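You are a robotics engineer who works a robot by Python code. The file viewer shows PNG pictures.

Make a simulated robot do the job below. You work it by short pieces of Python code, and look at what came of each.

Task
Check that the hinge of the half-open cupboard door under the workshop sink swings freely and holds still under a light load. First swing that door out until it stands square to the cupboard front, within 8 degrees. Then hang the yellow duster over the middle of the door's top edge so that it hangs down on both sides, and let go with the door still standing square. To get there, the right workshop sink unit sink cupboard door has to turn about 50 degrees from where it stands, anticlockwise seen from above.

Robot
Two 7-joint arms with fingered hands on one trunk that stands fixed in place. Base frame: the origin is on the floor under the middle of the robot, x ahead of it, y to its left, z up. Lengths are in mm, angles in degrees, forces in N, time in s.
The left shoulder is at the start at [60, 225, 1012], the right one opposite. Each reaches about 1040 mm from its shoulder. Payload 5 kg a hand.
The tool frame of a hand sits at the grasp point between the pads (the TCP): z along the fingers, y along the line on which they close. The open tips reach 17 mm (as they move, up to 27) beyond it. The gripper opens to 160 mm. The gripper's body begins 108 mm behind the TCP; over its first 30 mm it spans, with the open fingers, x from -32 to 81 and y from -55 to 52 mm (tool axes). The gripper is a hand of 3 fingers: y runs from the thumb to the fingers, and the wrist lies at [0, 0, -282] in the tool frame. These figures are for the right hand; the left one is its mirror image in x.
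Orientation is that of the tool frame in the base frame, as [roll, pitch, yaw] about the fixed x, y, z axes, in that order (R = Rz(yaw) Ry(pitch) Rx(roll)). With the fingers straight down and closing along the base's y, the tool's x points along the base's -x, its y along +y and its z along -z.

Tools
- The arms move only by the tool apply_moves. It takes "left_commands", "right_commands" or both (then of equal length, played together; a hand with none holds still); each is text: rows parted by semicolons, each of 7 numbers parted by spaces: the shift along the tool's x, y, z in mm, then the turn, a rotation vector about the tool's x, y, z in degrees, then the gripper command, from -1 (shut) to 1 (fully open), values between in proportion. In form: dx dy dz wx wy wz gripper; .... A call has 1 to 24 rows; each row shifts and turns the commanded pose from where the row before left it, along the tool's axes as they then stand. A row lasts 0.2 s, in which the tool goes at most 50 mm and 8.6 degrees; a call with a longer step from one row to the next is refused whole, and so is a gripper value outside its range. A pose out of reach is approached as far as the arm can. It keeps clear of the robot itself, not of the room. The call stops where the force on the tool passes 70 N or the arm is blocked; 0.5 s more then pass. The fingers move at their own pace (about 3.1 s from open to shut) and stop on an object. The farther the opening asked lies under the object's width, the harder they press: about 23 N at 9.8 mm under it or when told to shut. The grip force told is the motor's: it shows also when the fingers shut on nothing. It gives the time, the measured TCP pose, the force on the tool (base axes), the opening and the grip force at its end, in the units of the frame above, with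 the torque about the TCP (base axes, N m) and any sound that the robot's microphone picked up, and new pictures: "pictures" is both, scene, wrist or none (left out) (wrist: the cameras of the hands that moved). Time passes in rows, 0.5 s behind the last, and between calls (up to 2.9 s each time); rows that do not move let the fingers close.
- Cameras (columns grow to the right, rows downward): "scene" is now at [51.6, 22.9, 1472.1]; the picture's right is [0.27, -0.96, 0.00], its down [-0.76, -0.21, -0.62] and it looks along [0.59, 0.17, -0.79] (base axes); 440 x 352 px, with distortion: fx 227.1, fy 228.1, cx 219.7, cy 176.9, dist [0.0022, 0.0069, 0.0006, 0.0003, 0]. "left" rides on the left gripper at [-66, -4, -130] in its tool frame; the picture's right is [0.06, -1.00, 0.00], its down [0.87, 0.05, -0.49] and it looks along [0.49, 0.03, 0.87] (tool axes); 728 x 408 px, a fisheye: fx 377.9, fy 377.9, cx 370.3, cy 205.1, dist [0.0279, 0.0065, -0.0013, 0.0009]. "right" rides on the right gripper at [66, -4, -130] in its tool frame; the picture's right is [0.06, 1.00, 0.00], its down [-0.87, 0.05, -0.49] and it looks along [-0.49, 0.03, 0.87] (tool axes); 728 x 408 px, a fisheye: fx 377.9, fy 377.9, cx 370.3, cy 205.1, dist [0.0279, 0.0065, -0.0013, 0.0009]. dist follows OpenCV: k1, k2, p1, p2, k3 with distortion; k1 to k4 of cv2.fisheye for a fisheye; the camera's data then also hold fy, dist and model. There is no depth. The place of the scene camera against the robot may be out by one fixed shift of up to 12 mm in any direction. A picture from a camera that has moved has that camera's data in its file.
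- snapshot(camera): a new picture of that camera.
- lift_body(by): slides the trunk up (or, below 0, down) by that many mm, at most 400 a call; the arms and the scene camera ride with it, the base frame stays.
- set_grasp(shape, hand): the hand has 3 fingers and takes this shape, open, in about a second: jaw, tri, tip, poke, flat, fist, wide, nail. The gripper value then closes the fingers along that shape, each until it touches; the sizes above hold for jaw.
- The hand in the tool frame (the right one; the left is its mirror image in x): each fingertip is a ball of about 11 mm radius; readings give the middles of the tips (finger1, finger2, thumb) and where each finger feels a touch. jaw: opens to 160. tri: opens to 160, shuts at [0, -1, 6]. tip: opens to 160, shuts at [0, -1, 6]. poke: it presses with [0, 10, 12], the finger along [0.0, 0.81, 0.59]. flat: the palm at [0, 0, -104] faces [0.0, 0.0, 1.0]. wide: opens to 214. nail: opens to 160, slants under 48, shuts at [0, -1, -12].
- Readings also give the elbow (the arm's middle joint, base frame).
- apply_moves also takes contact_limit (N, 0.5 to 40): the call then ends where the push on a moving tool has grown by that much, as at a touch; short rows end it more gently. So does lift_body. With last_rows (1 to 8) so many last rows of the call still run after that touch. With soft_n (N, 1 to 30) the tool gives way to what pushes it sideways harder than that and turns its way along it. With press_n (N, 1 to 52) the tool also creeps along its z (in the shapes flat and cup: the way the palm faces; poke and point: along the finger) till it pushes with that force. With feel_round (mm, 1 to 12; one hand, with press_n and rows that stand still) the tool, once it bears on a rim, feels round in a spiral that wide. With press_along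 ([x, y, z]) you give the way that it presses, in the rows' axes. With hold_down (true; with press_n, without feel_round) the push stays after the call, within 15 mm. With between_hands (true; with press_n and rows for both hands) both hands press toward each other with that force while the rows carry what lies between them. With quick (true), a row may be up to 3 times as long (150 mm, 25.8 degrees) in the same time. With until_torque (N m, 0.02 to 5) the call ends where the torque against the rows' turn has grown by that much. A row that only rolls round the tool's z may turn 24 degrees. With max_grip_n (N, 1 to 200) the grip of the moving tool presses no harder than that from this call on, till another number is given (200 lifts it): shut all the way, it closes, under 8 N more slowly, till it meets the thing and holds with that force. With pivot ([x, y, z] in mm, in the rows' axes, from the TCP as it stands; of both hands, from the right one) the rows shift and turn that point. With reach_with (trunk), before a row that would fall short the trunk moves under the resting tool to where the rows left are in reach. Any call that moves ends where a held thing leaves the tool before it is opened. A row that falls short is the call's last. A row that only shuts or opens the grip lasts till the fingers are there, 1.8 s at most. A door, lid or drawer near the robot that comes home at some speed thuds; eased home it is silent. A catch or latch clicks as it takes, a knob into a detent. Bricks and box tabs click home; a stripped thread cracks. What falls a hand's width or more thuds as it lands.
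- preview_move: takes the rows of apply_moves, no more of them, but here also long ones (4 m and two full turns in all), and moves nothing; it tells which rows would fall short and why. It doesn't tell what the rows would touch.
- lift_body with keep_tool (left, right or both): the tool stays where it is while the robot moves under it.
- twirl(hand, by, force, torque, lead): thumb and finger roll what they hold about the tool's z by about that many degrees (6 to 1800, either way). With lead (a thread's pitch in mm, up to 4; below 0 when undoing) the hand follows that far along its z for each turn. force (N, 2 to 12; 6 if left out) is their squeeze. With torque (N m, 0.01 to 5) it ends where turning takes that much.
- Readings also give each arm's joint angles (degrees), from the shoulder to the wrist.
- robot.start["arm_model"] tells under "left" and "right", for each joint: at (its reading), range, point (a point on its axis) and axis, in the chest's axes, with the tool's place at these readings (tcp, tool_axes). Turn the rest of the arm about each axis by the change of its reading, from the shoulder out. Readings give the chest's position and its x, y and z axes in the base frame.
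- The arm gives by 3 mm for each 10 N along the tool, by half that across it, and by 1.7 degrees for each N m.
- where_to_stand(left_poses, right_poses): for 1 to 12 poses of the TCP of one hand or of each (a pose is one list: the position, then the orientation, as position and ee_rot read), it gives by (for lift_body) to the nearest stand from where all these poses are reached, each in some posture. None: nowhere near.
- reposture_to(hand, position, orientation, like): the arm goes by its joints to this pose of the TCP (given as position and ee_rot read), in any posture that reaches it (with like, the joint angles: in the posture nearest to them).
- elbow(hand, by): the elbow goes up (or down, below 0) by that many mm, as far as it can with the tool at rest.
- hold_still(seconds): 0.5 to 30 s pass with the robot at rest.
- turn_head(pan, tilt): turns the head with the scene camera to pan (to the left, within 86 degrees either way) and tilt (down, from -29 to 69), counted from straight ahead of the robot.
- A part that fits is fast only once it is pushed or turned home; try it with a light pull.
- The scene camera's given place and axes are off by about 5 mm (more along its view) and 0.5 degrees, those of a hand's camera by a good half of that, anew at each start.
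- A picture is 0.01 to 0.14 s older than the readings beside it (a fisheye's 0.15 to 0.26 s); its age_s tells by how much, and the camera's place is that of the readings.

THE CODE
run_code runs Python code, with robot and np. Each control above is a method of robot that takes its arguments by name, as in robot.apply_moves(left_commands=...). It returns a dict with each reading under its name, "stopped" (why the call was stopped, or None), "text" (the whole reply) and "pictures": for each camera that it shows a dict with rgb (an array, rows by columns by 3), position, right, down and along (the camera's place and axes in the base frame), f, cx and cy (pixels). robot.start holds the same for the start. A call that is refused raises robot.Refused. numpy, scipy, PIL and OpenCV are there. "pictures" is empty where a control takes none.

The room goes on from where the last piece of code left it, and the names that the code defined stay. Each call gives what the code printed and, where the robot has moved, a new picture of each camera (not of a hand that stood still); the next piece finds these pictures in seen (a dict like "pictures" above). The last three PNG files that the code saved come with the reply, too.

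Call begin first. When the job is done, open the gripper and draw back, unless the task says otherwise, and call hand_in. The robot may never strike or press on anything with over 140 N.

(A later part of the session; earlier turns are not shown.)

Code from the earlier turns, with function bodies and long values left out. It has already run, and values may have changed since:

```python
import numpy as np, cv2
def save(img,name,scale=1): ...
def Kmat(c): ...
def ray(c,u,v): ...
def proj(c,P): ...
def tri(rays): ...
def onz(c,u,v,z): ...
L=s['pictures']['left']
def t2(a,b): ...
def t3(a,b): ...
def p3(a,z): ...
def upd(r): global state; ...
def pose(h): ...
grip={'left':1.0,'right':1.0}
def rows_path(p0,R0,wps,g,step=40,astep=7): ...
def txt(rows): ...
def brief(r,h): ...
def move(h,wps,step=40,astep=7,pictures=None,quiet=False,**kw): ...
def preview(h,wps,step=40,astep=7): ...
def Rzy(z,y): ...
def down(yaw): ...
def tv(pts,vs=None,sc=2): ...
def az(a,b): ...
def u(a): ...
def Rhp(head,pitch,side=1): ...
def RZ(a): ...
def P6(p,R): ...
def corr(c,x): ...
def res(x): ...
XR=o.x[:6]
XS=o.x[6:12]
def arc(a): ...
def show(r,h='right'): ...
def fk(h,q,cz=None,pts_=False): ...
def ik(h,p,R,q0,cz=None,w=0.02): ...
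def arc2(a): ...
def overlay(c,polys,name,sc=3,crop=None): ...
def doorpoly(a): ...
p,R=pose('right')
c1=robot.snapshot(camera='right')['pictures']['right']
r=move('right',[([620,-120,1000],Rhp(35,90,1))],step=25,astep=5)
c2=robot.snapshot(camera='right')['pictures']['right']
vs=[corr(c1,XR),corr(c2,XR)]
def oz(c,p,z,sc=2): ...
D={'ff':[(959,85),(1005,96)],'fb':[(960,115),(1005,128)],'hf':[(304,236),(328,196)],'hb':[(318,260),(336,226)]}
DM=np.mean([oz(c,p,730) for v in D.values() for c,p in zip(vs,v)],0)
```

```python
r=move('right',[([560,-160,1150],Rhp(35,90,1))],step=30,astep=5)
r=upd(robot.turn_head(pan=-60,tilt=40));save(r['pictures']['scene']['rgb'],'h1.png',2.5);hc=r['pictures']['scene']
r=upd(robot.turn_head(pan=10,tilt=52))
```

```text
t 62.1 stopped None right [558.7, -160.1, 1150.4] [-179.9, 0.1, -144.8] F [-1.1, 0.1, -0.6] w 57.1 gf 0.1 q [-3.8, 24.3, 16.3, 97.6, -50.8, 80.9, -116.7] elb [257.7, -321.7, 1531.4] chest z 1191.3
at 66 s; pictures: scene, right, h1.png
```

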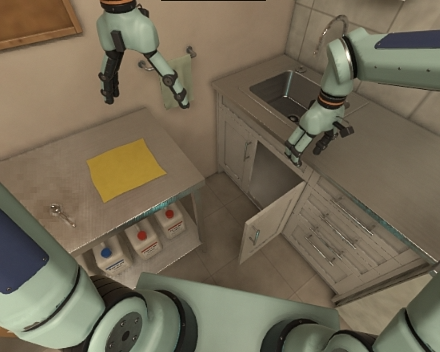

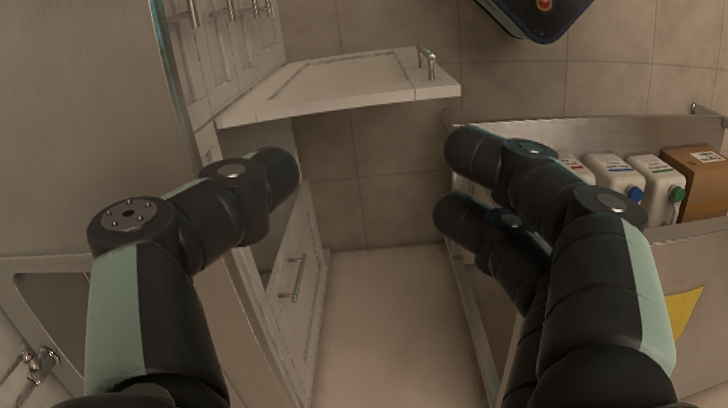

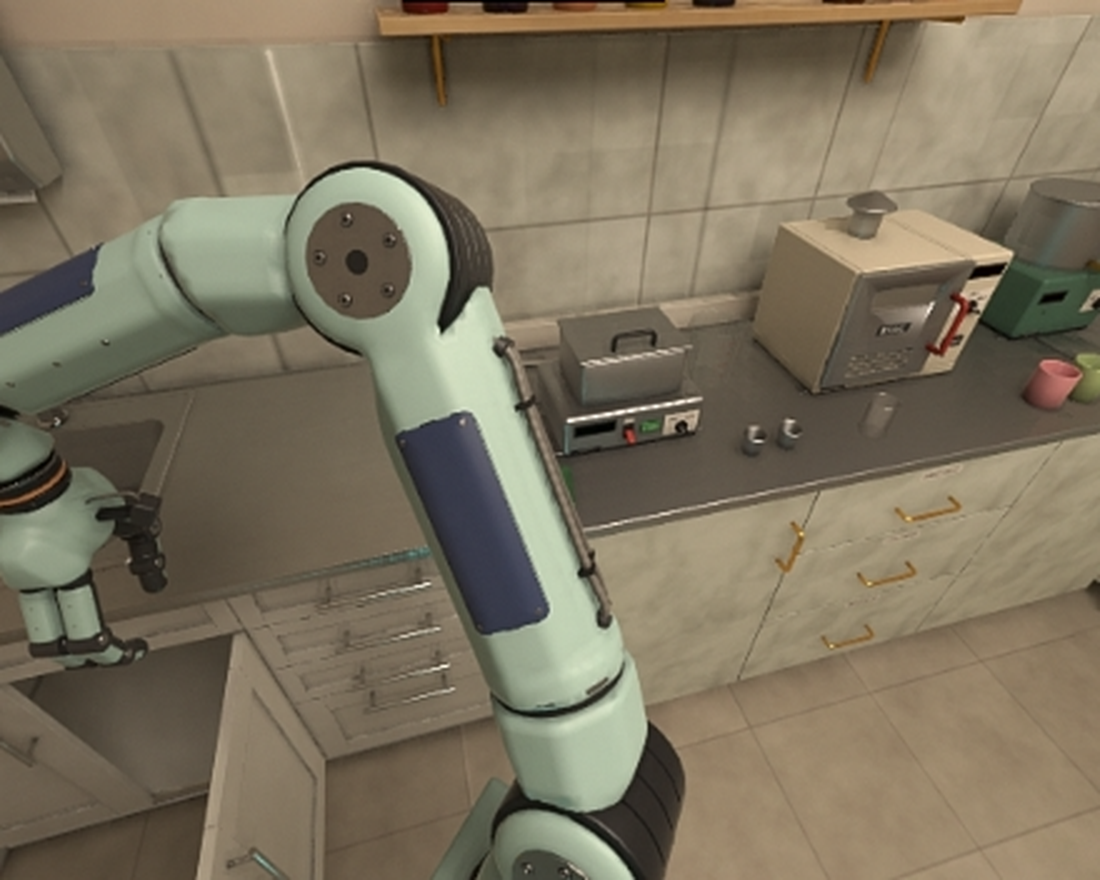

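```python
preview('right',[([430,-450,1250],Rhp(50,90,1))])
r=move('right',[([430,-450,1250],Rhp(50,90,1))],step=30,astep=5)
n=u(45.5)
DM=np.array([651.5,-158,729.])
ps=[P6(p,down(45)) for p in ([548,466,915],[548,466,1200],DM+n*40+[0,0,280],DM+n*40+[0,0,120],DM-n*130+[0,0,10],DM-n*100+[0,0,-60])]
print(robot.where_to_stand(left_poses=ps)['text'])
preview('left',[([548,466,1100],down(45)),([548,466,915],down(45)),([548,466,1200],down(45)),(DM+n*60+[0,0,470],down(45)),(DM+n*40+[0,0,120],down(45)),(DM-n*130+[0,0,10],down(45)),(DM-n*100+[0,0,-60],down(45))])
```

```text
every row is in reach
right fingertips at the last pose, as now bent (base frame): [[388.0, -436.0, 1243.0], [408.0, -413.0, 1243.0], [458.0, -475.0, 1244.0]]
t 70.8 stopped None right [427.5, -450.8, 1248.0] [179.9, 0.2, -130.2] F [0.6, 1.0, 0.6] w 57.1 gf 0.1 q [97.2, 24.0, 106.9, 99.4, -79.0, 112.6, -164.6] elb [79.1, -499.2, 1488.6] chest z 1191.5
by: None
left hand would fall short: row 4 (row 4: the arm is stretched; short by 23.0 mm and 0.0 degrees; another posture of the arm reaches the last pose; with reach_with the robot looks for a place from which the rows are in reach)
left fingertips at the last pose, as now bent (base frame): [[656.0, -174.0, 662.0], [635.0, -153.0, 663.0], [516.0, -293.0, 663.0]]
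at 71 s; pictures: scene, right
```

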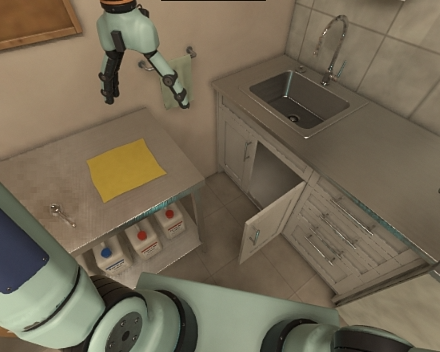

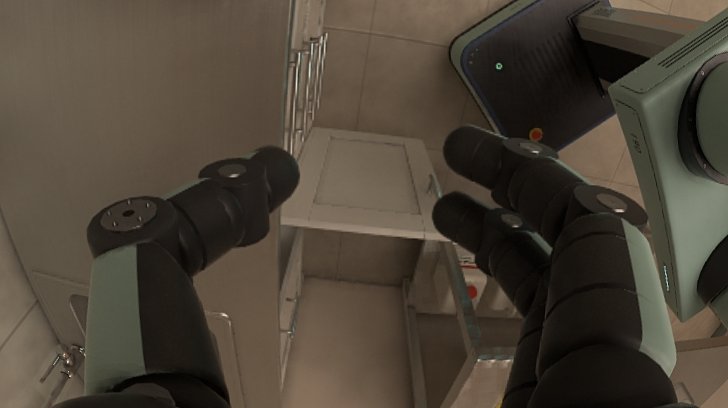

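```python
lv=[L,robot.snapshot(camera='left')['pictures']['left']]
r=move('left',[([660,430,1150],down(45))],step=30,astep=5)
lv.append(robot.snapshot(camera='left')['pictures']['left']);save(lv[-1]['rgb'],'l1.png',2)
r=move('left',[([570,440,1020],down(45))],step=30,astep=5)
lv.append(robot.snapshot(camera='left')['pictures']['left']);save(lv[-1]['rgb'],'l2.png',2)
```

```text
t 73.4 stopped None left [659.5, 431.6, 1152.3] [179.9, -0.2, 135.1] F [-0.7, -0.3, -0.3] w 159.9 gf 0.1 q [9.3, 33.6, -2.1, 65.5, -46.8, 92.8, 10.0] elb [311.3, 375.3, 1471.8] chest z 1191.6
t 75.1 stopped None left [570.2, 438.9, 1017.2] [-179.8, 0.0, 134.7] F [0.3, 0.0, -0.1] w 159.9 gf 0.1 q [16.1, 27.5, -2.6, 96.3, -39.0, 60.8, 23.4] elb [272.7, 399.0, 1489.1] chest z 1191.6
at 75 s; pictures: scene, left, l1.png, l2.png
```

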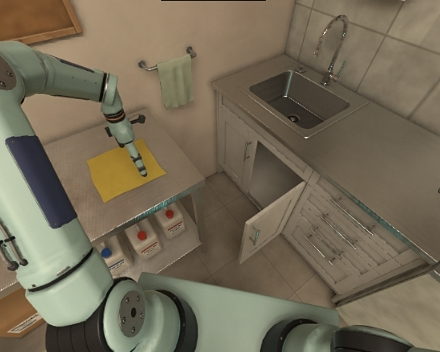

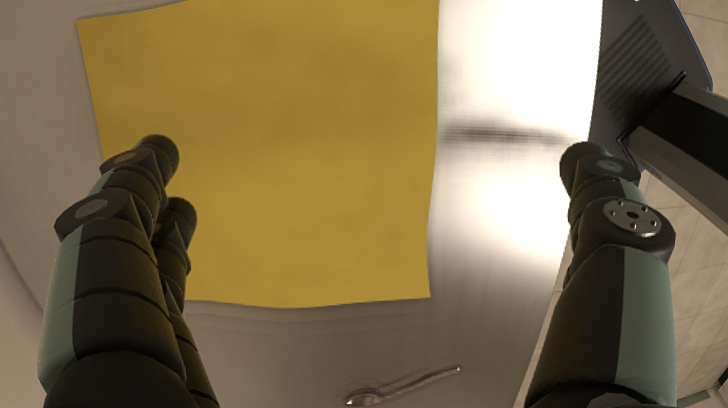

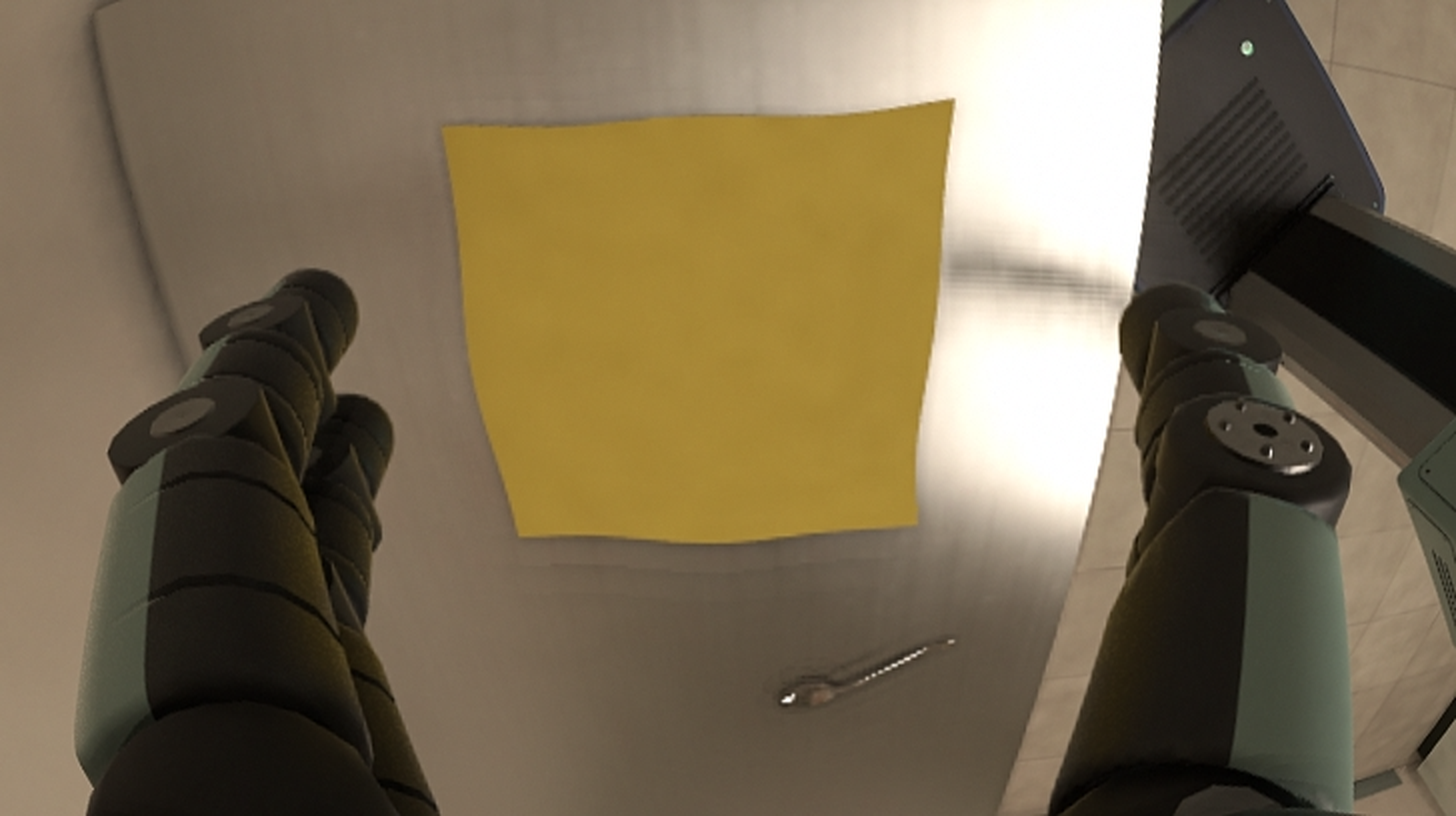

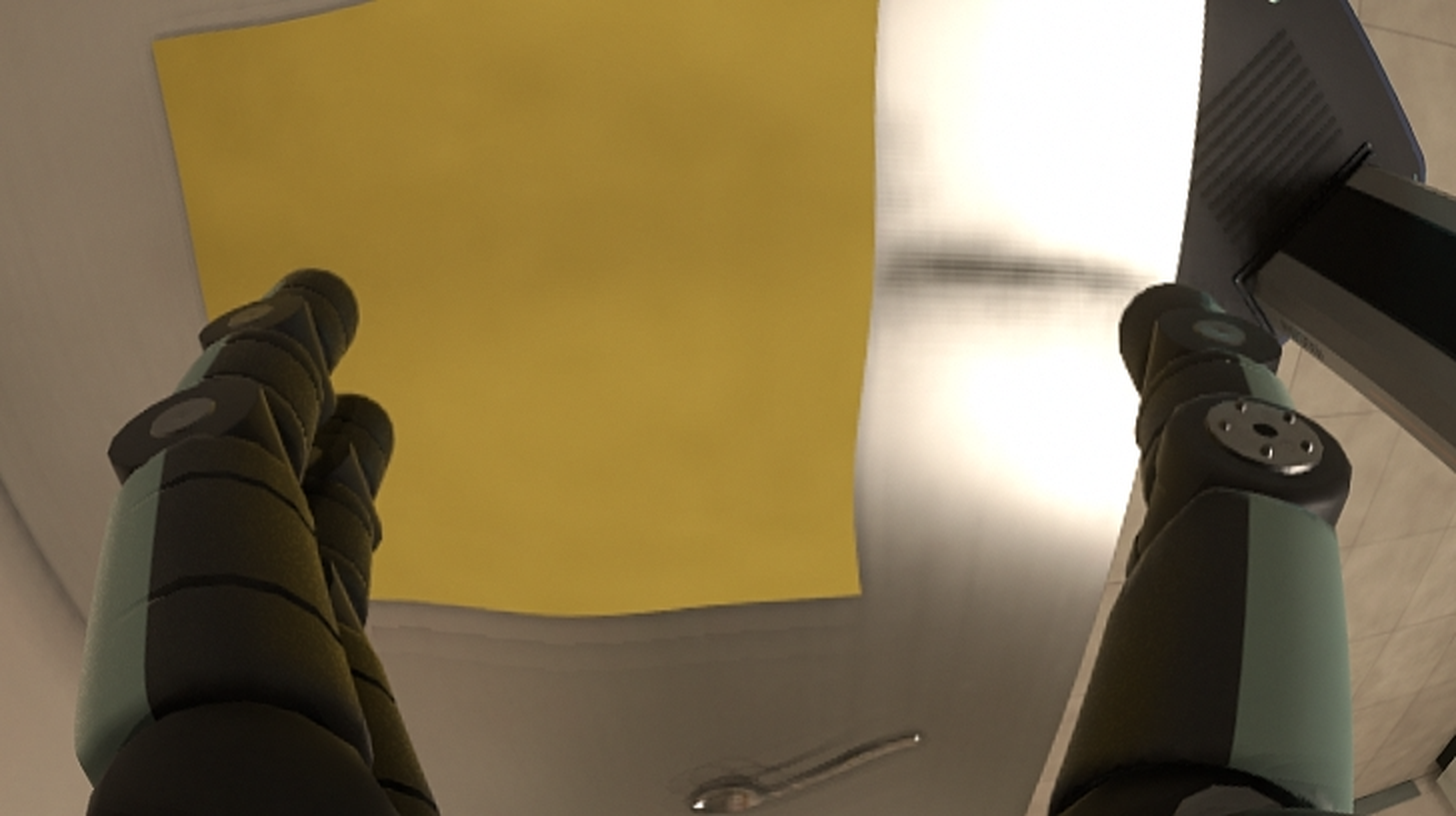

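```python
print(tv([None,None,(442,126),(153,40)],lv),tv([None,(430,233),(918,525),(861,594)],lv),tv([(38,92),(200,58),(519,537),None],lv))
for z in (895,902):
    cs=[oz(lv[2],p,z) for p in [(442,126),(955,98),(918,525),(519,537)]];print(cs,[round(np.linalg.norm(cs[i]-cs[i-1])) for i in range(4)])
    print([oz(lv[3],p,z) for p in [(878,20),(873,300),(856,480),(861,594)]],oz(lv[2],(938,300),z))
```

```text
(array([789. , 519. , 899.9]), [0.7, 0.7]) (array([425.6, 525.1, 909.4]), [1.1, 2.2, 1.3]) (array([606.6, 713.6, 901.6]), [1.6, 1.2, 1.2])
[array([790. , 521.5, 895. ]), array([599.1, 337.3, 895. ]), array([414.5, 533. , 895. ]), array([606.1, 718.6, 895. ])] [270, 265, 269, 267]
[array([580. , 358.6, 895. ]), array([512.8, 429.9, 895. ]), array([461.7, 489.1, 895. ]), array([413.7, 532. , 895. ])] [524.3 420.1 895. ]
[array([788.4, 519. , 902. ]), array([601. , 338.1, 902. ]), array([419.8, 530.3, 902. ]), array([607.9, 712.5, 902. ])] [265, 260, 264, 262]
[array([580.9, 359.4, 902. ]), array([515.6, 428.8, 902. ]), array([465.9, 486.4, 902. ]), array([419.2, 528. , 902. ])] [527.6 419.4 902. ]
at 75 s; pictures: none, as the robot has not moved
```

```python
grip['left']=-0.47
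pk=np.array([512,432,0.])+u(44)*44
r=move('left',[(pk+[0,0,980],down(44))],step=15)
r=upd(robot.apply_moves(left_commands='0 0 0 0 0 0 -0.47'))
r=move('left',[(pk+[0,0,940],down(44))],step=10)
r=move('left',[(pk+[0,0,905],down(44))],step=2,contact_limit=3)
show(r,'left')
```

```text
t 76.3 stopped None left [543.6, 462.8, 981.2] [179.8, 0.5, 134.3] F [-0.2, 0.4, -0.4] w 109.1 gf 0.1 q [21.2, 27.6, -1.7, 100.8, -38.8, 53.6, 23.7] elb [264.5, 413.9, 1484.6] chest z 1190.8
t 78.4 stopped None left [544.1, 462.1, 939.9] [-179.8, 0.1, 134.3] F [0.3, 0.3, -0.1] w 43.1 gf 0.1 q [21.9, 31.6, -2.6, 101.2, -38.4, 48.8, 25.9] elb [284.1, 419.8, 1459.0] chest z 1190.8
t 81.5 stopped stopped in row 13 (left hand): the force on the tool changed by as much as was asked; the commanded pose now lies on the row's line, as far along as the tool got left [544.6, 462.6, 920.3] [-180.0, -0.4, 134.0] F [-0.6, 0.1, 0.2] w 43.1 gf 0.0 q [21.9, 33.7, -3.3, 101.4, -38.6, 46.0, 27.3] elb [295.7, 422.8, 1452.4] chest z 1190.8
time: 81.5
left_position: [544.6, 462.6, 920.3]
left_ee_rot: [-180.0, -0.4, 134.0]
left_ft_force: [-0.6, 0.1, 0.2]
left_moment: [0.02, 0.0, 0.0]
left_grip_width: 43.1
left_gripper_force: 0.0
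left_shape: jaw
left_fingertips: [[-15.1, 31.7, 6.2], [15.3, 31.5, 5.7], [-0.3, -33.8, 5.2]]
left_joint angles: [21.9, 33.7, -3.3, 101.4, -38.6, 46.0, 27.3]
left_elbow: [295.7, 422.8, 1452.4]
left joints allow a turn about the tool's z of: [210.0, -270.0]
trunk travel left (down, up): [-579.0, 11.0]
chest position: [-0.1, -1.6, 1190.8]
chest axes: [[1.0, 0.0, 0.0], [0.0, 1.0, 0.0001], [0.0, -0.0001, 1.0]]
head pan, tilt: [10.0, 51.9]
stopped in row 13 (left hand): the force on the tool changed by as much as was asked; the commanded pose now lies on the row's line, as far along as the tool got
at 82 s; pictures: scene, left
```

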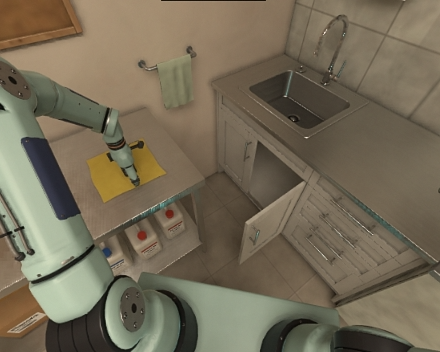

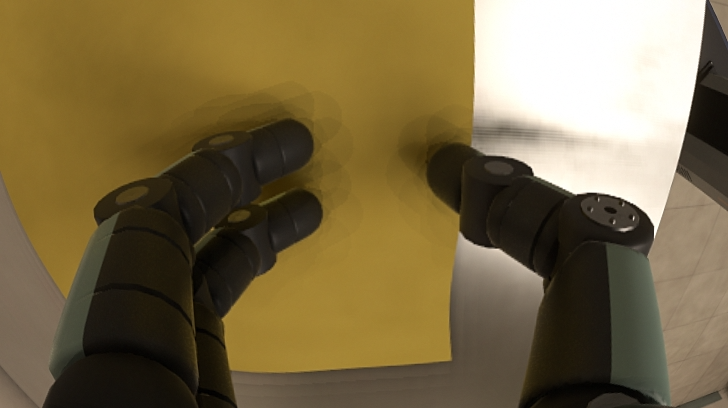

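```python
r=upd(robot.apply_moves(left_commands='; '.join(['0 0 0 0 0 0 -0.47']*4+['0 0 0 0 0 0 -1']*4),press_n=5)); grip['left']=-1
show(r,'left')
```

```text
time: 83.6
left_position: [544.3, 462.3, 919.8]
left_ee_rot: [-179.9, -0.4, 134.0]
left_ft_force: [-1.0, -1.0, 7.5]
left_mean force: [-0.28, 0.0, 4.25]
left_moment: [-0.08, 0.1, -0.02]
left_grip_width: 17.4
left_gripper_force: 0.1
left_shape: jaw
left_fingertips: [[-15.3, 18.5, 6.3], [14.7, 20.0, 6.5], [0.4, -18.5, 4.8]]
left_touch: [-, -, [-2.9, -21.3, 18.9]]
left_joint angles: [21.9, 33.8, -3.3, 101.4, -38.6, 46.0, 27.3]
left_elbow: [295.7, 425.3, 1448.7]
left joints allow a turn about the tool's z of: [210.0, -270.0]
trunk travel left (down, up): [-579.0, 11.0]
chest position: [-0.4, -1.8, 1190.8]
chest axes: [[1.0, 0.0, 0.0003], [0.0, 1.0, 0.0003], [-0.0003, -0.0003, 1.0]]
head pan, tilt: [10.0, 51.9]
at 84 s; pictures: scene, left
```

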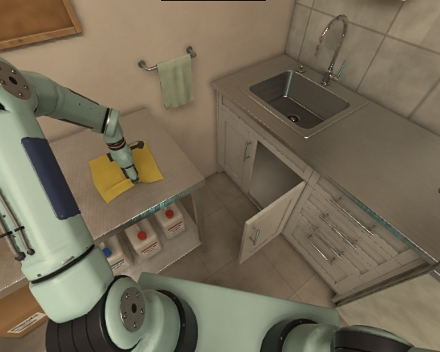

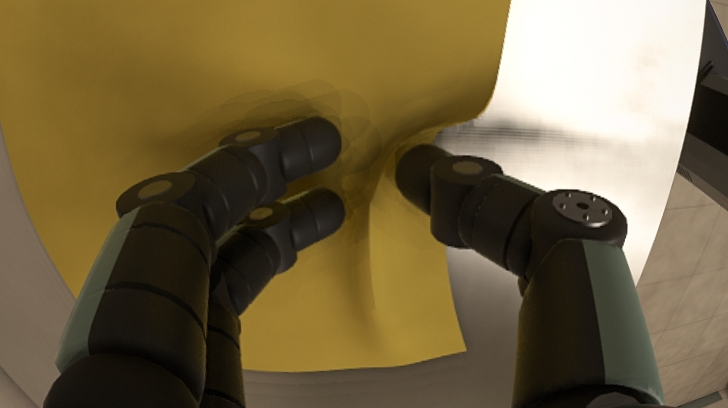

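```python
r=upd(robot.apply_moves(left_commands='; '.join(['0 0 0 0 0 0 -1']*6),press_n=4,max_grip_n=25))
show(r,'left')
```

```text
time: 87.1
left_position: [544.4, 463.2, 918.5]
left_ee_rot: [-179.9, -0.3, 134.0]
left_ft_force: [-1.4, 0.7, 5.0]
left_mean force: [0.14, 0.25, 4.17]
left_moment: [-0.03, -0.03, -0.01]
left_grip_width: 0.0
left_gripper_force: 22.7
left_shape: jaw
left_fingertips: [[-15.3, 6.4, 6.4], [15.3, 6.8, 6.4], [0.3, -9.1, 3.8]]
left_touch: [-, -, [-5.0, -11.4, 17.7]]
left_joint angles: [22.0, 33.8, -3.3, 101.4, -38.5, 46.0, 27.2]
left_elbow: [295.7, 425.3, 1448.7]
left joints allow a turn about the tool's z of: [210.0, -270.0]
trunk travel left (down, up): [-579.0, 11.0]
chest position: [-0.2, -1.7, 1190.8]
chest axes: [[1.0, 0.0001, 0.0001], [-0.0001, 1.0, 0.0002], [-0.0001, -0.0002, 1.0]]
head pan, tilt: [10.0, 51.9]
at 87 s; pictures: scene, left
```

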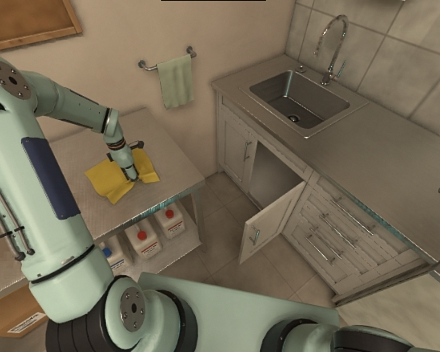

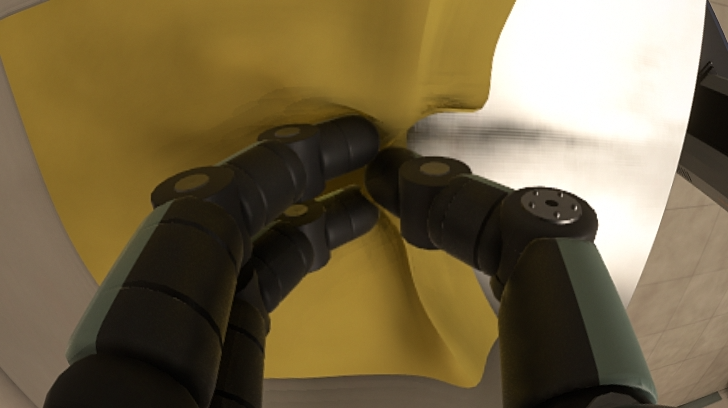

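```python
p,R=pose('left')
r=move('left',[(p+[0,0,80],R)],step=8)
show(r,'left')
```

```text
t 89.5 stopped None left [543.4, 462.0, 997.9] [-180.0, -0.3, 134.0] F [0.3, -0.6, -1.0] w 0.0 gf 22.8 q [19.6, 26.5, -2.8, 100.0, -38.7, 56.6, 22.0] elb [261.0, 412.0, 1486.2] chest z 1190.8
time: 89.5
left_position: [543.4, 462.0, 997.9]
left_ee_rot: [-180.0, -0.3, 134.0]
left_ft_force: [0.3, -0.6, -1.0]
left_moment: [-0.01, 0.02, 0.02]
left_grip_width: 0.0
left_gripper_force: 22.8
left_shape: jaw
left_fingertips: [[-14.9, -0.8, 3.1], [14.3, 7.9, 5.6], [0.1, -7.1, 4.1]]
left_joint angles: [19.6, 26.5, -2.8, 100.0, -38.7, 56.6, 22.0]
left_elbow: [261.0, 412.0, 1486.2]
left joints allow a turn about the tool's z of: [210.0, -280.0]
trunk travel left (down, up): [-579.0, 11.0]
chest position: [-0.1, -1.6, 1190.8]
chest axes: [[1.0, 0.0, 0.0], [0.0, 1.0, 0.0001], [0.0, -0.0001, 1.0]]
head pan, tilt: [10.0, 51.9]
at 90 s; pictures: scene, left
```

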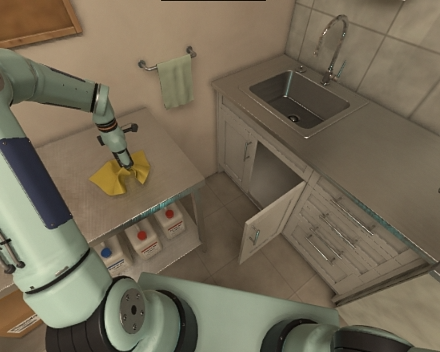

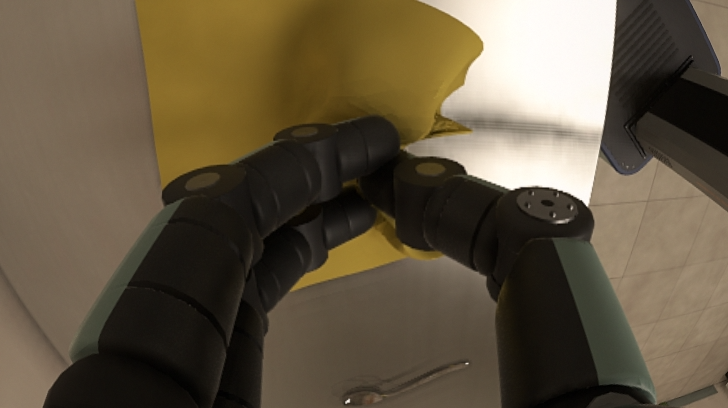

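```python
r=move('left',[(p+u(44)*20+[0,0,290],R)],step=12)
r=upd(robot.hold_still(seconds=1.0))
c=robot.snapshot(camera='scene')['pictures']['scene']
save(c['rgb'][40:220,40:240],'s.png',5)
```

```text
t 94.4 stopped None left [559.4, 478.7, 1208.8] [-179.9, -0.3, 134.0] F [0.8, -0.4, 0.1] w 0.0 gf 22.7 q [12.8, 18.3, -3.2, 78.3, -47.0, 94.0, 2.9] elb [217.4, 386.4, 1526.5] chest z 1190.8
at 95 s; pictures: scene, left, s.png
```

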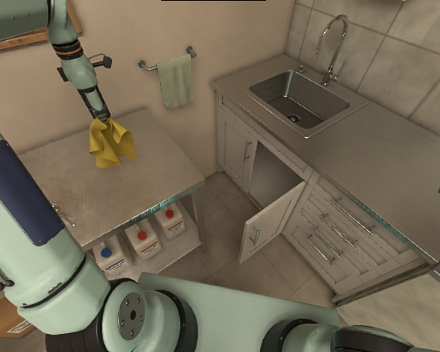

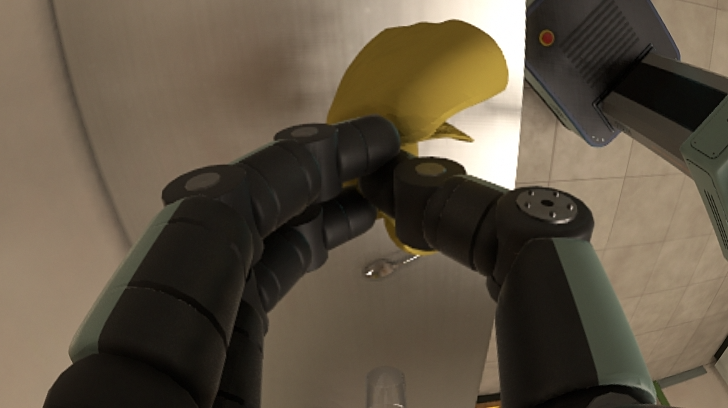

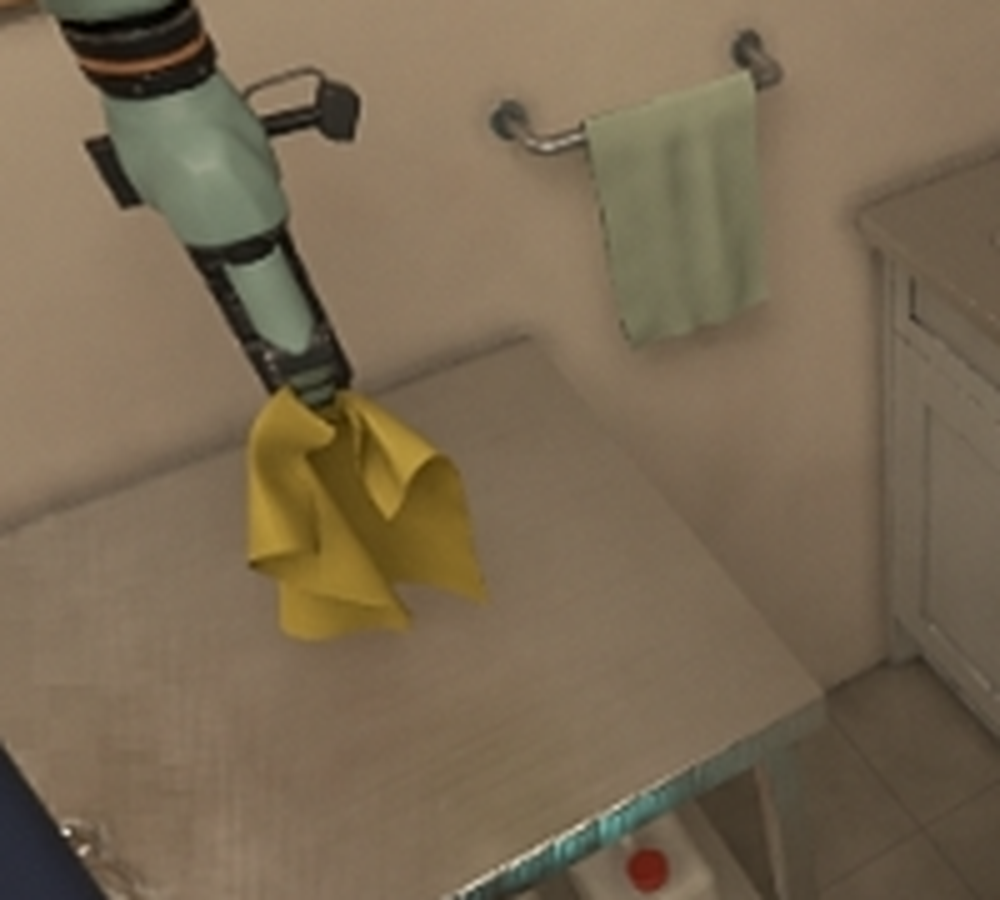

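```python
wp=[([600,250,1200],down(20)),([620,90,1170],down(-50)),(DM+n*70+[0,0,330],down(-134.5)),(DM+n*50+[0,0,140],down(-134.5)),(DM-n*130+[0,0,20],down(-134.5)),(DM-n*100+[0,0,-60],down(-134.5))]
preview('left',wp)
```

```text
every row is in reach
left fingertips at the last pose, as now bent (base frame): [[568.0, -220.0, 666.0], [583.0, -247.0, 663.0], [583.0, -226.0, 665.0]]
at 96 s; pictures: scene
```

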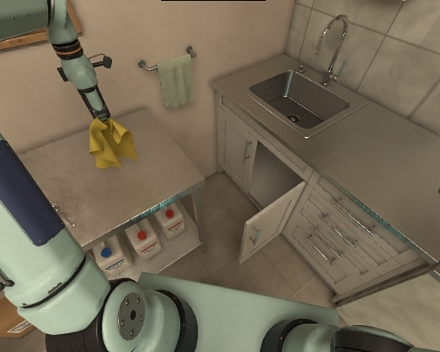

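```python
r=move('left',wp[:3],step=16,astep=5)
r=upd(robot.hold_still(seconds=1.0))
cS=robot.snapshot(camera='scene')['pictures']['scene'];cR=robot.snapshot(camera='right')['pictures']['right']
save(cS['rgb'][90:290,180:380],'s.png',5);save(cR['rgb'],'r.png',2)
```

```text
t 106.1 stopped None left [697.4, -111.5, 1059.9] [-179.9, -0.2, -44.9] F [0.0, -0.2, 0.7] w 0.0 gf 23.6 q [-22.7, 70.0, 22.2, 41.0, -69.4, 101.7, -125.2] elb [414.0, 106.5, 1345.3] chest z 1191.0
at 107 s; pictures: scene, left, s.png, r.png
```

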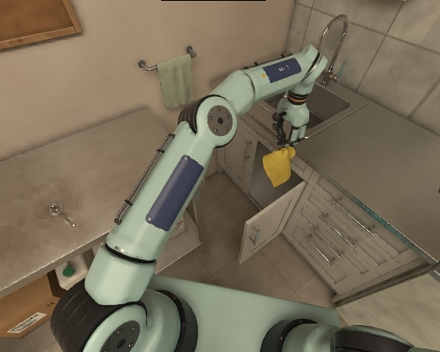

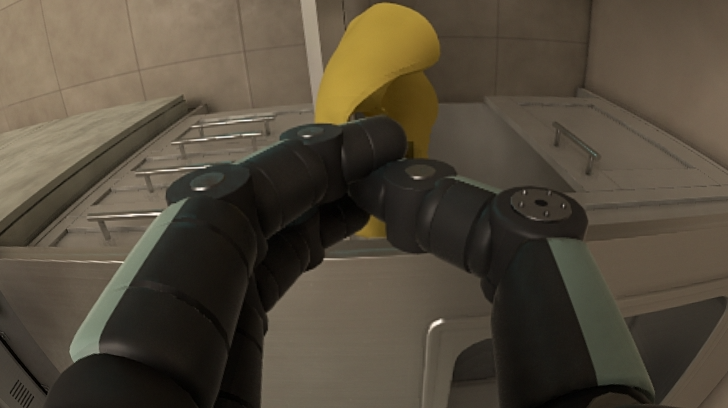

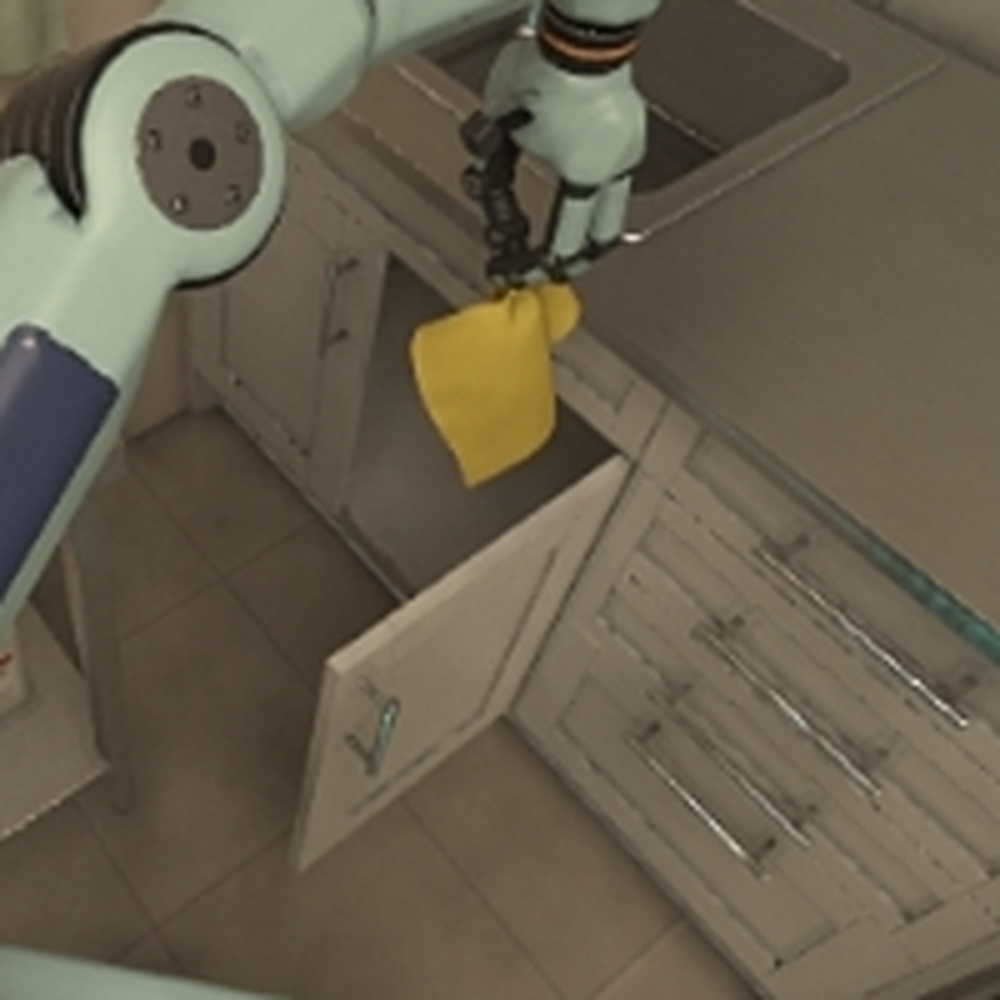

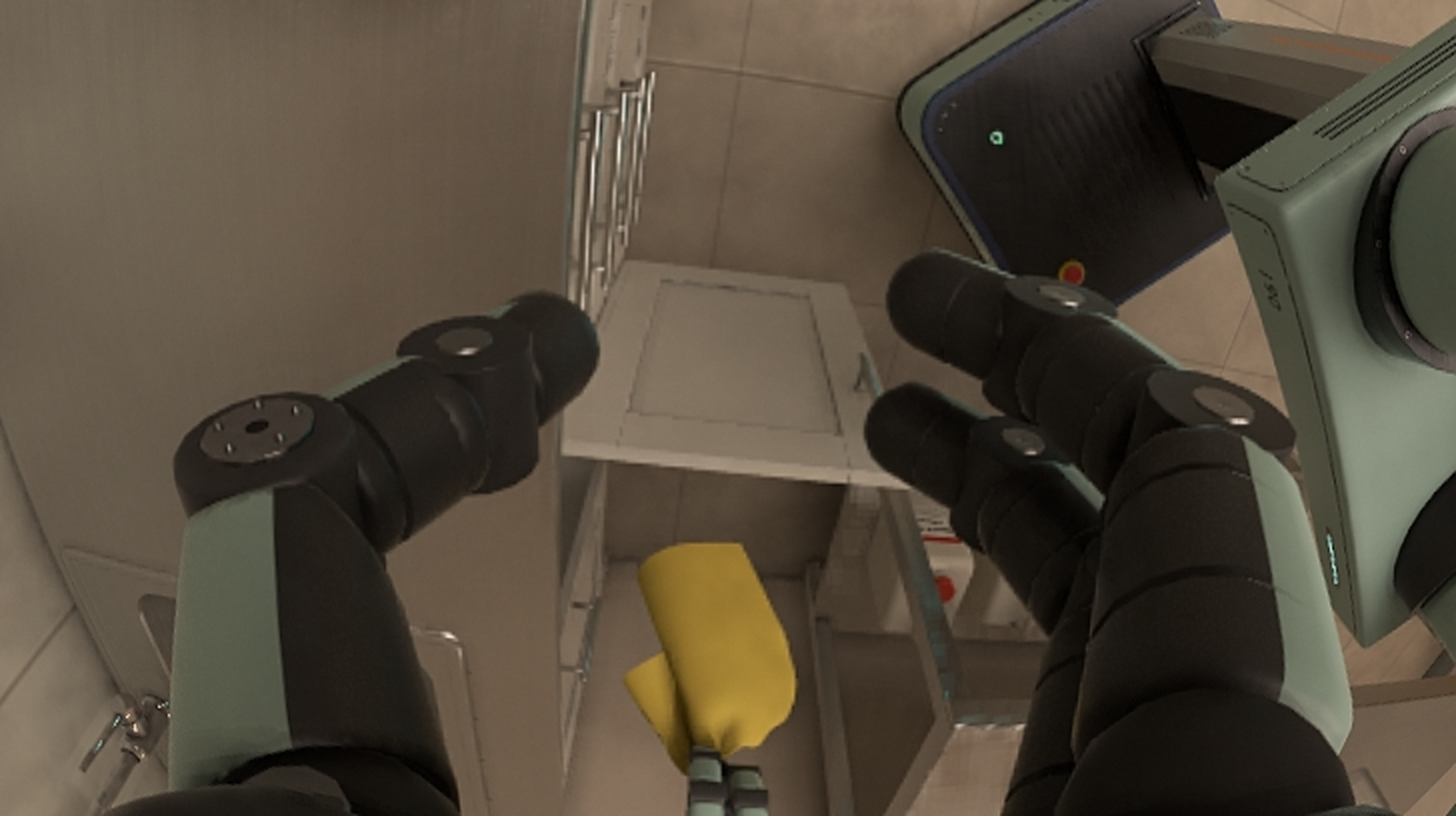

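```python
cS_=corr(cS,XS);cR_=corr(cR,XR)
m=u(135.5)
def loc(P): d=np.array(P)-DM; return np.array([d@m,d@n,d[2]])
for a,b in [((473,487),(742,543)),((412,345),(795,690)),((548,437),(640,572))]:
    P,e=tri([ray(cS_,180+a[0]/5-.4,90+a[1]/5-.4),ray(cR_,b[0]/2,b[1]/2)]);print(loc(P),e)
print('tcp',loc(pose('left')[0]))
Rd=down(-134.5)
r=move('left',[(DM+n*65+[0,0,150],Rd)],step=12)
cS=robot.snapshot(camera='scene')['pictures']['scene'];cR=robot.snapshot(camera='right')['pictures']['right']
save(cS['rgb'][90:290,180:380],'s.png',5);save(cR['rgb'][150:,200:560],'r.png',3)
```

```text
[13.4 36.5 82.3] [0.1, 0.1]
[ 61.5  95.5 229. ] [13.5, 13.5]
[-73.3  38.7 115.2] [16.9, 16.9]
tcp [ -0.4  65.4 331. ]
t 113.9 stopped None left [697.8, -109.6, 877.9] [179.7, 0.2, -44.4] F [0.1, -0.1, 1.1] w 0.0 gf 22.8 q [-16.3, 81.0, 23.8, 48.0, -69.0, 81.8, -112.2] elb [440.6, 114.1, 1262.1] chest z 1192.8
at 114 s; pictures: scene, left, s.png, r.png
```

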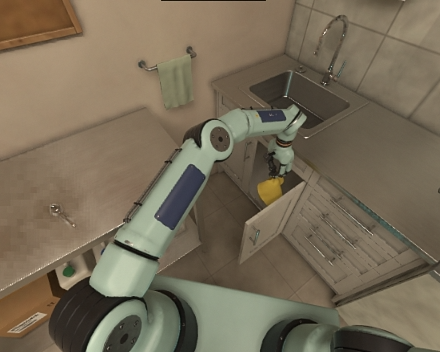

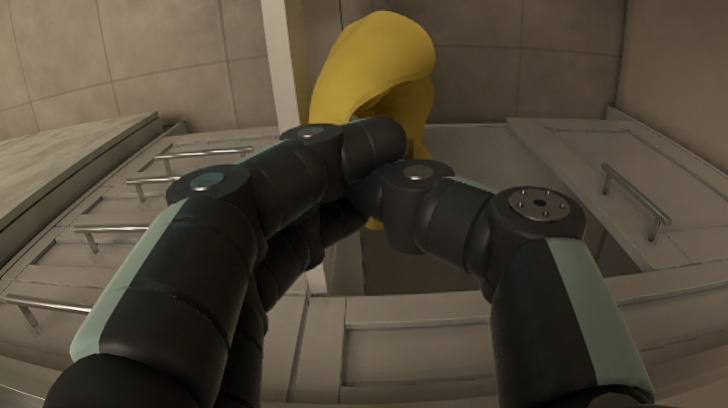

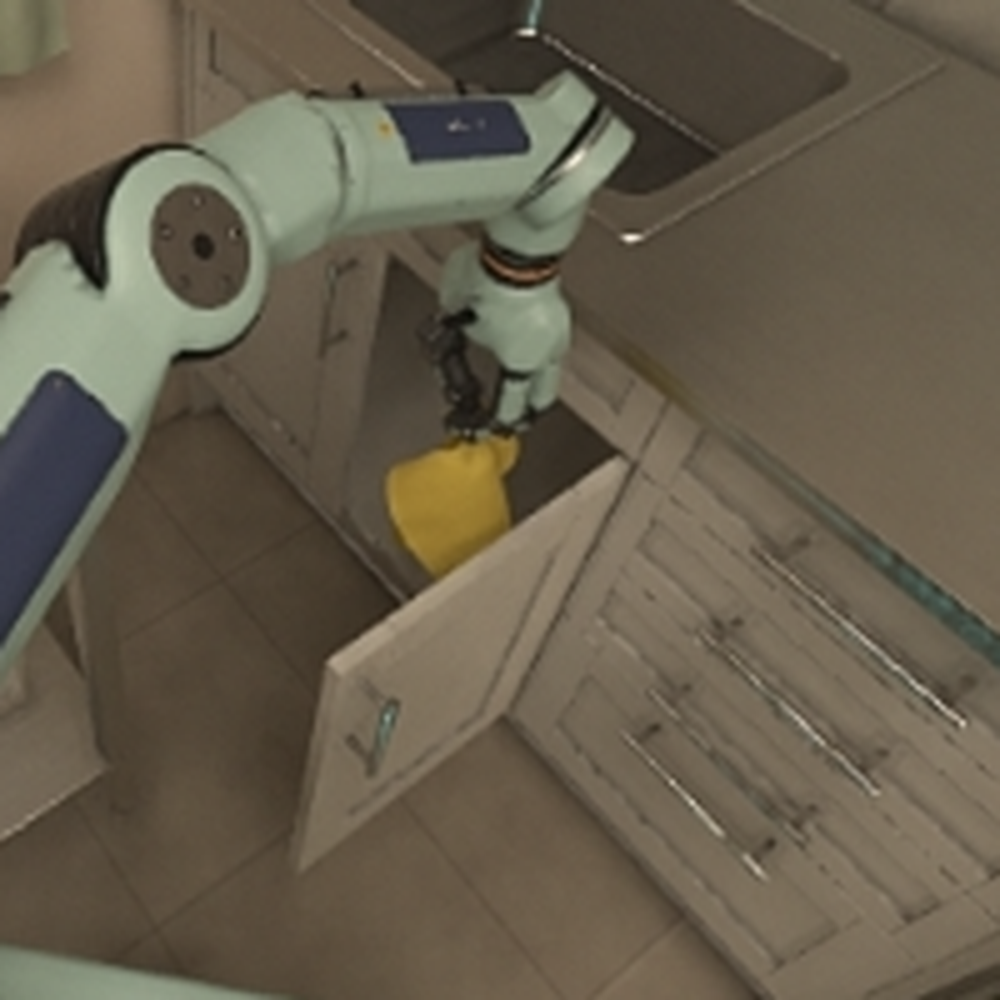

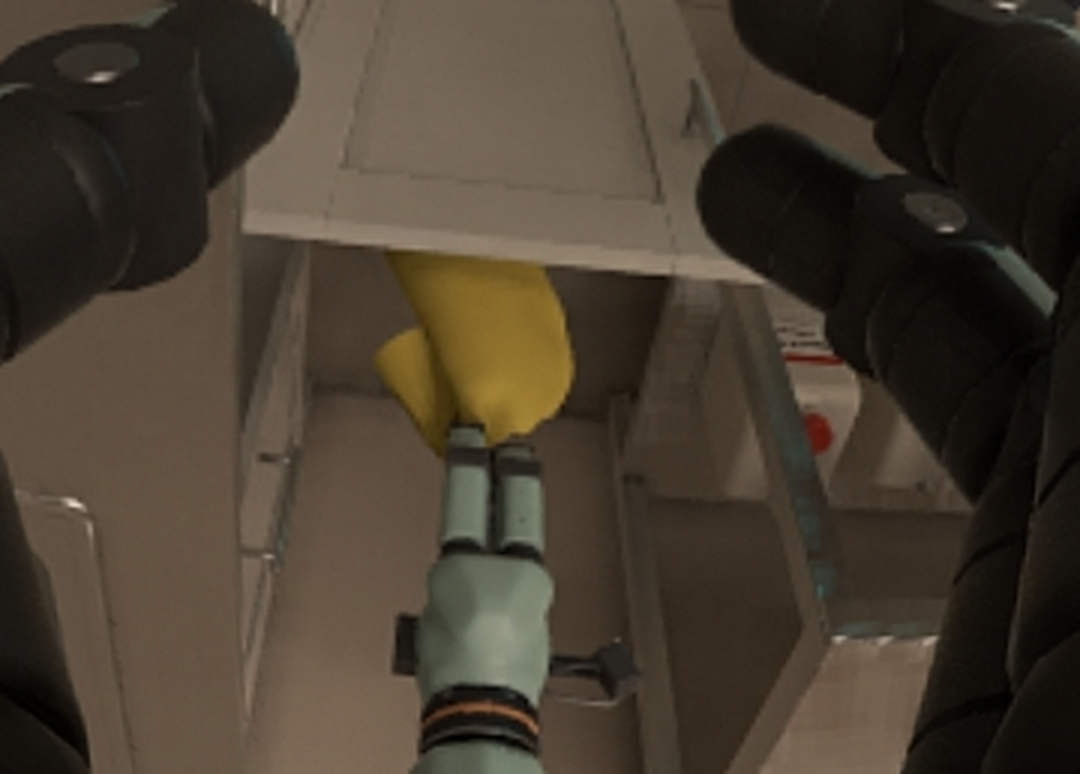

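```python
def W(a,b,c): return DM+m*a+n*b+np.array([0,0,c])
r=move('left',[(W(10,55,112),Rd),(W(10,0,105),Rd),(W(10,-45,88),Rd)],step=6)
def look():
    global cS,cR
    cS=robot.snapshot(camera='scene')['pictures']['scene'];cR=robot.snapshot(camera='right')['pictures']['right']
    save(cS['rgb'][130:280,200:350],'s.png',6);save(cR['rgb'][120:380,220:520],'r.png',3.5)
look()
```

```text
t 122.9 stopped None left [612.0, -183.9, 818.7] [-179.8, -0.1, -44.4] F [0.2, 0.9, -0.1] w 0.0 gf 23.1 q [-20.3, 83.6, 25.1, 60.5, -71.6, 70.7, -92.1] elb [431.5, 84.2, 1254.5] chest z 1191.9
at 123 s; pictures: scene, left, s.png, r.png
```

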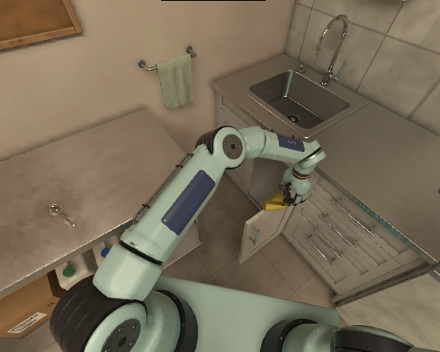

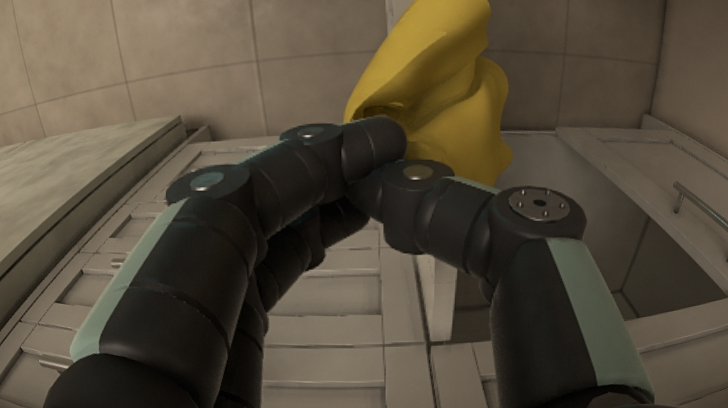

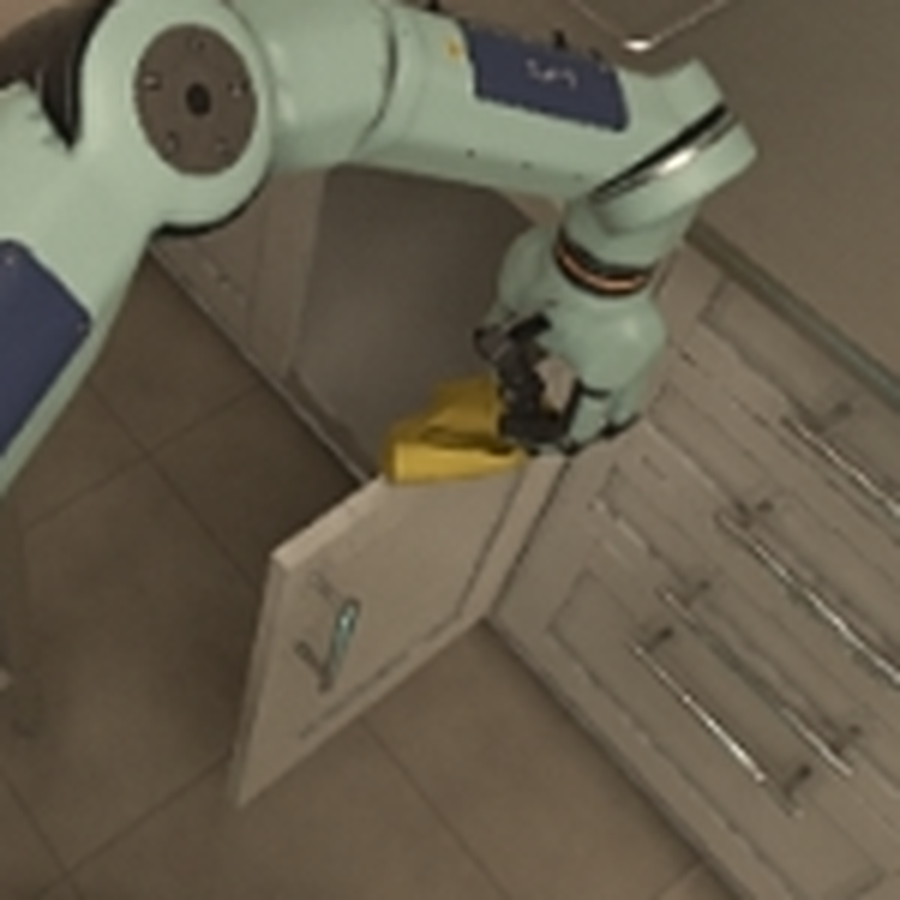

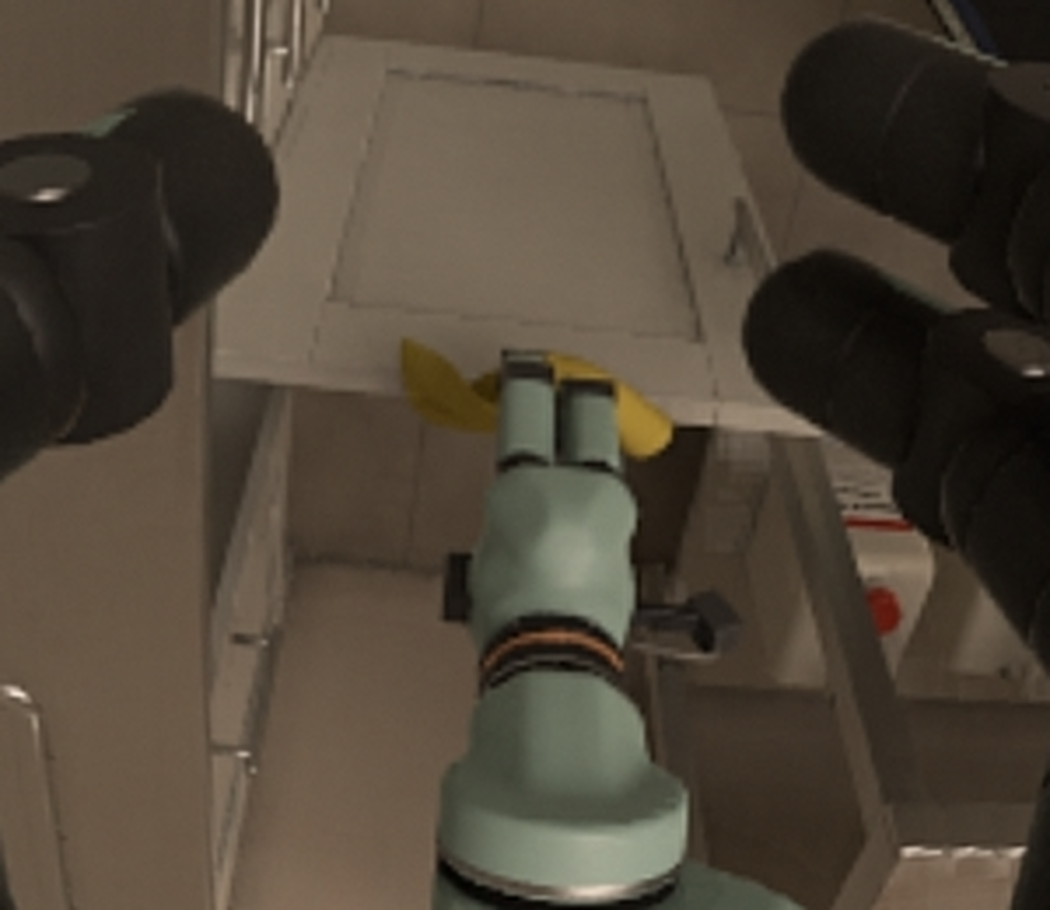

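```python
r=move('left',[(W(6,-82,58),Rd),(W(4,-104,18),Rd)],step=6)
look()
```

```text
t 129.6 stopped None left [575.0, -229.0, 747.2] [-179.8, -0.1, -44.3] F [-0.8, 0.8, 0.4] w 0.0 gf 22.9 q [-23.7, 92.4, 25.5, 55.8, -73.7, 67.3, -86.5] elb [416.9, 39.8, 1201.8] chest z 1188.0
at 130 s; pictures: scene, left, s.png, r.png
```

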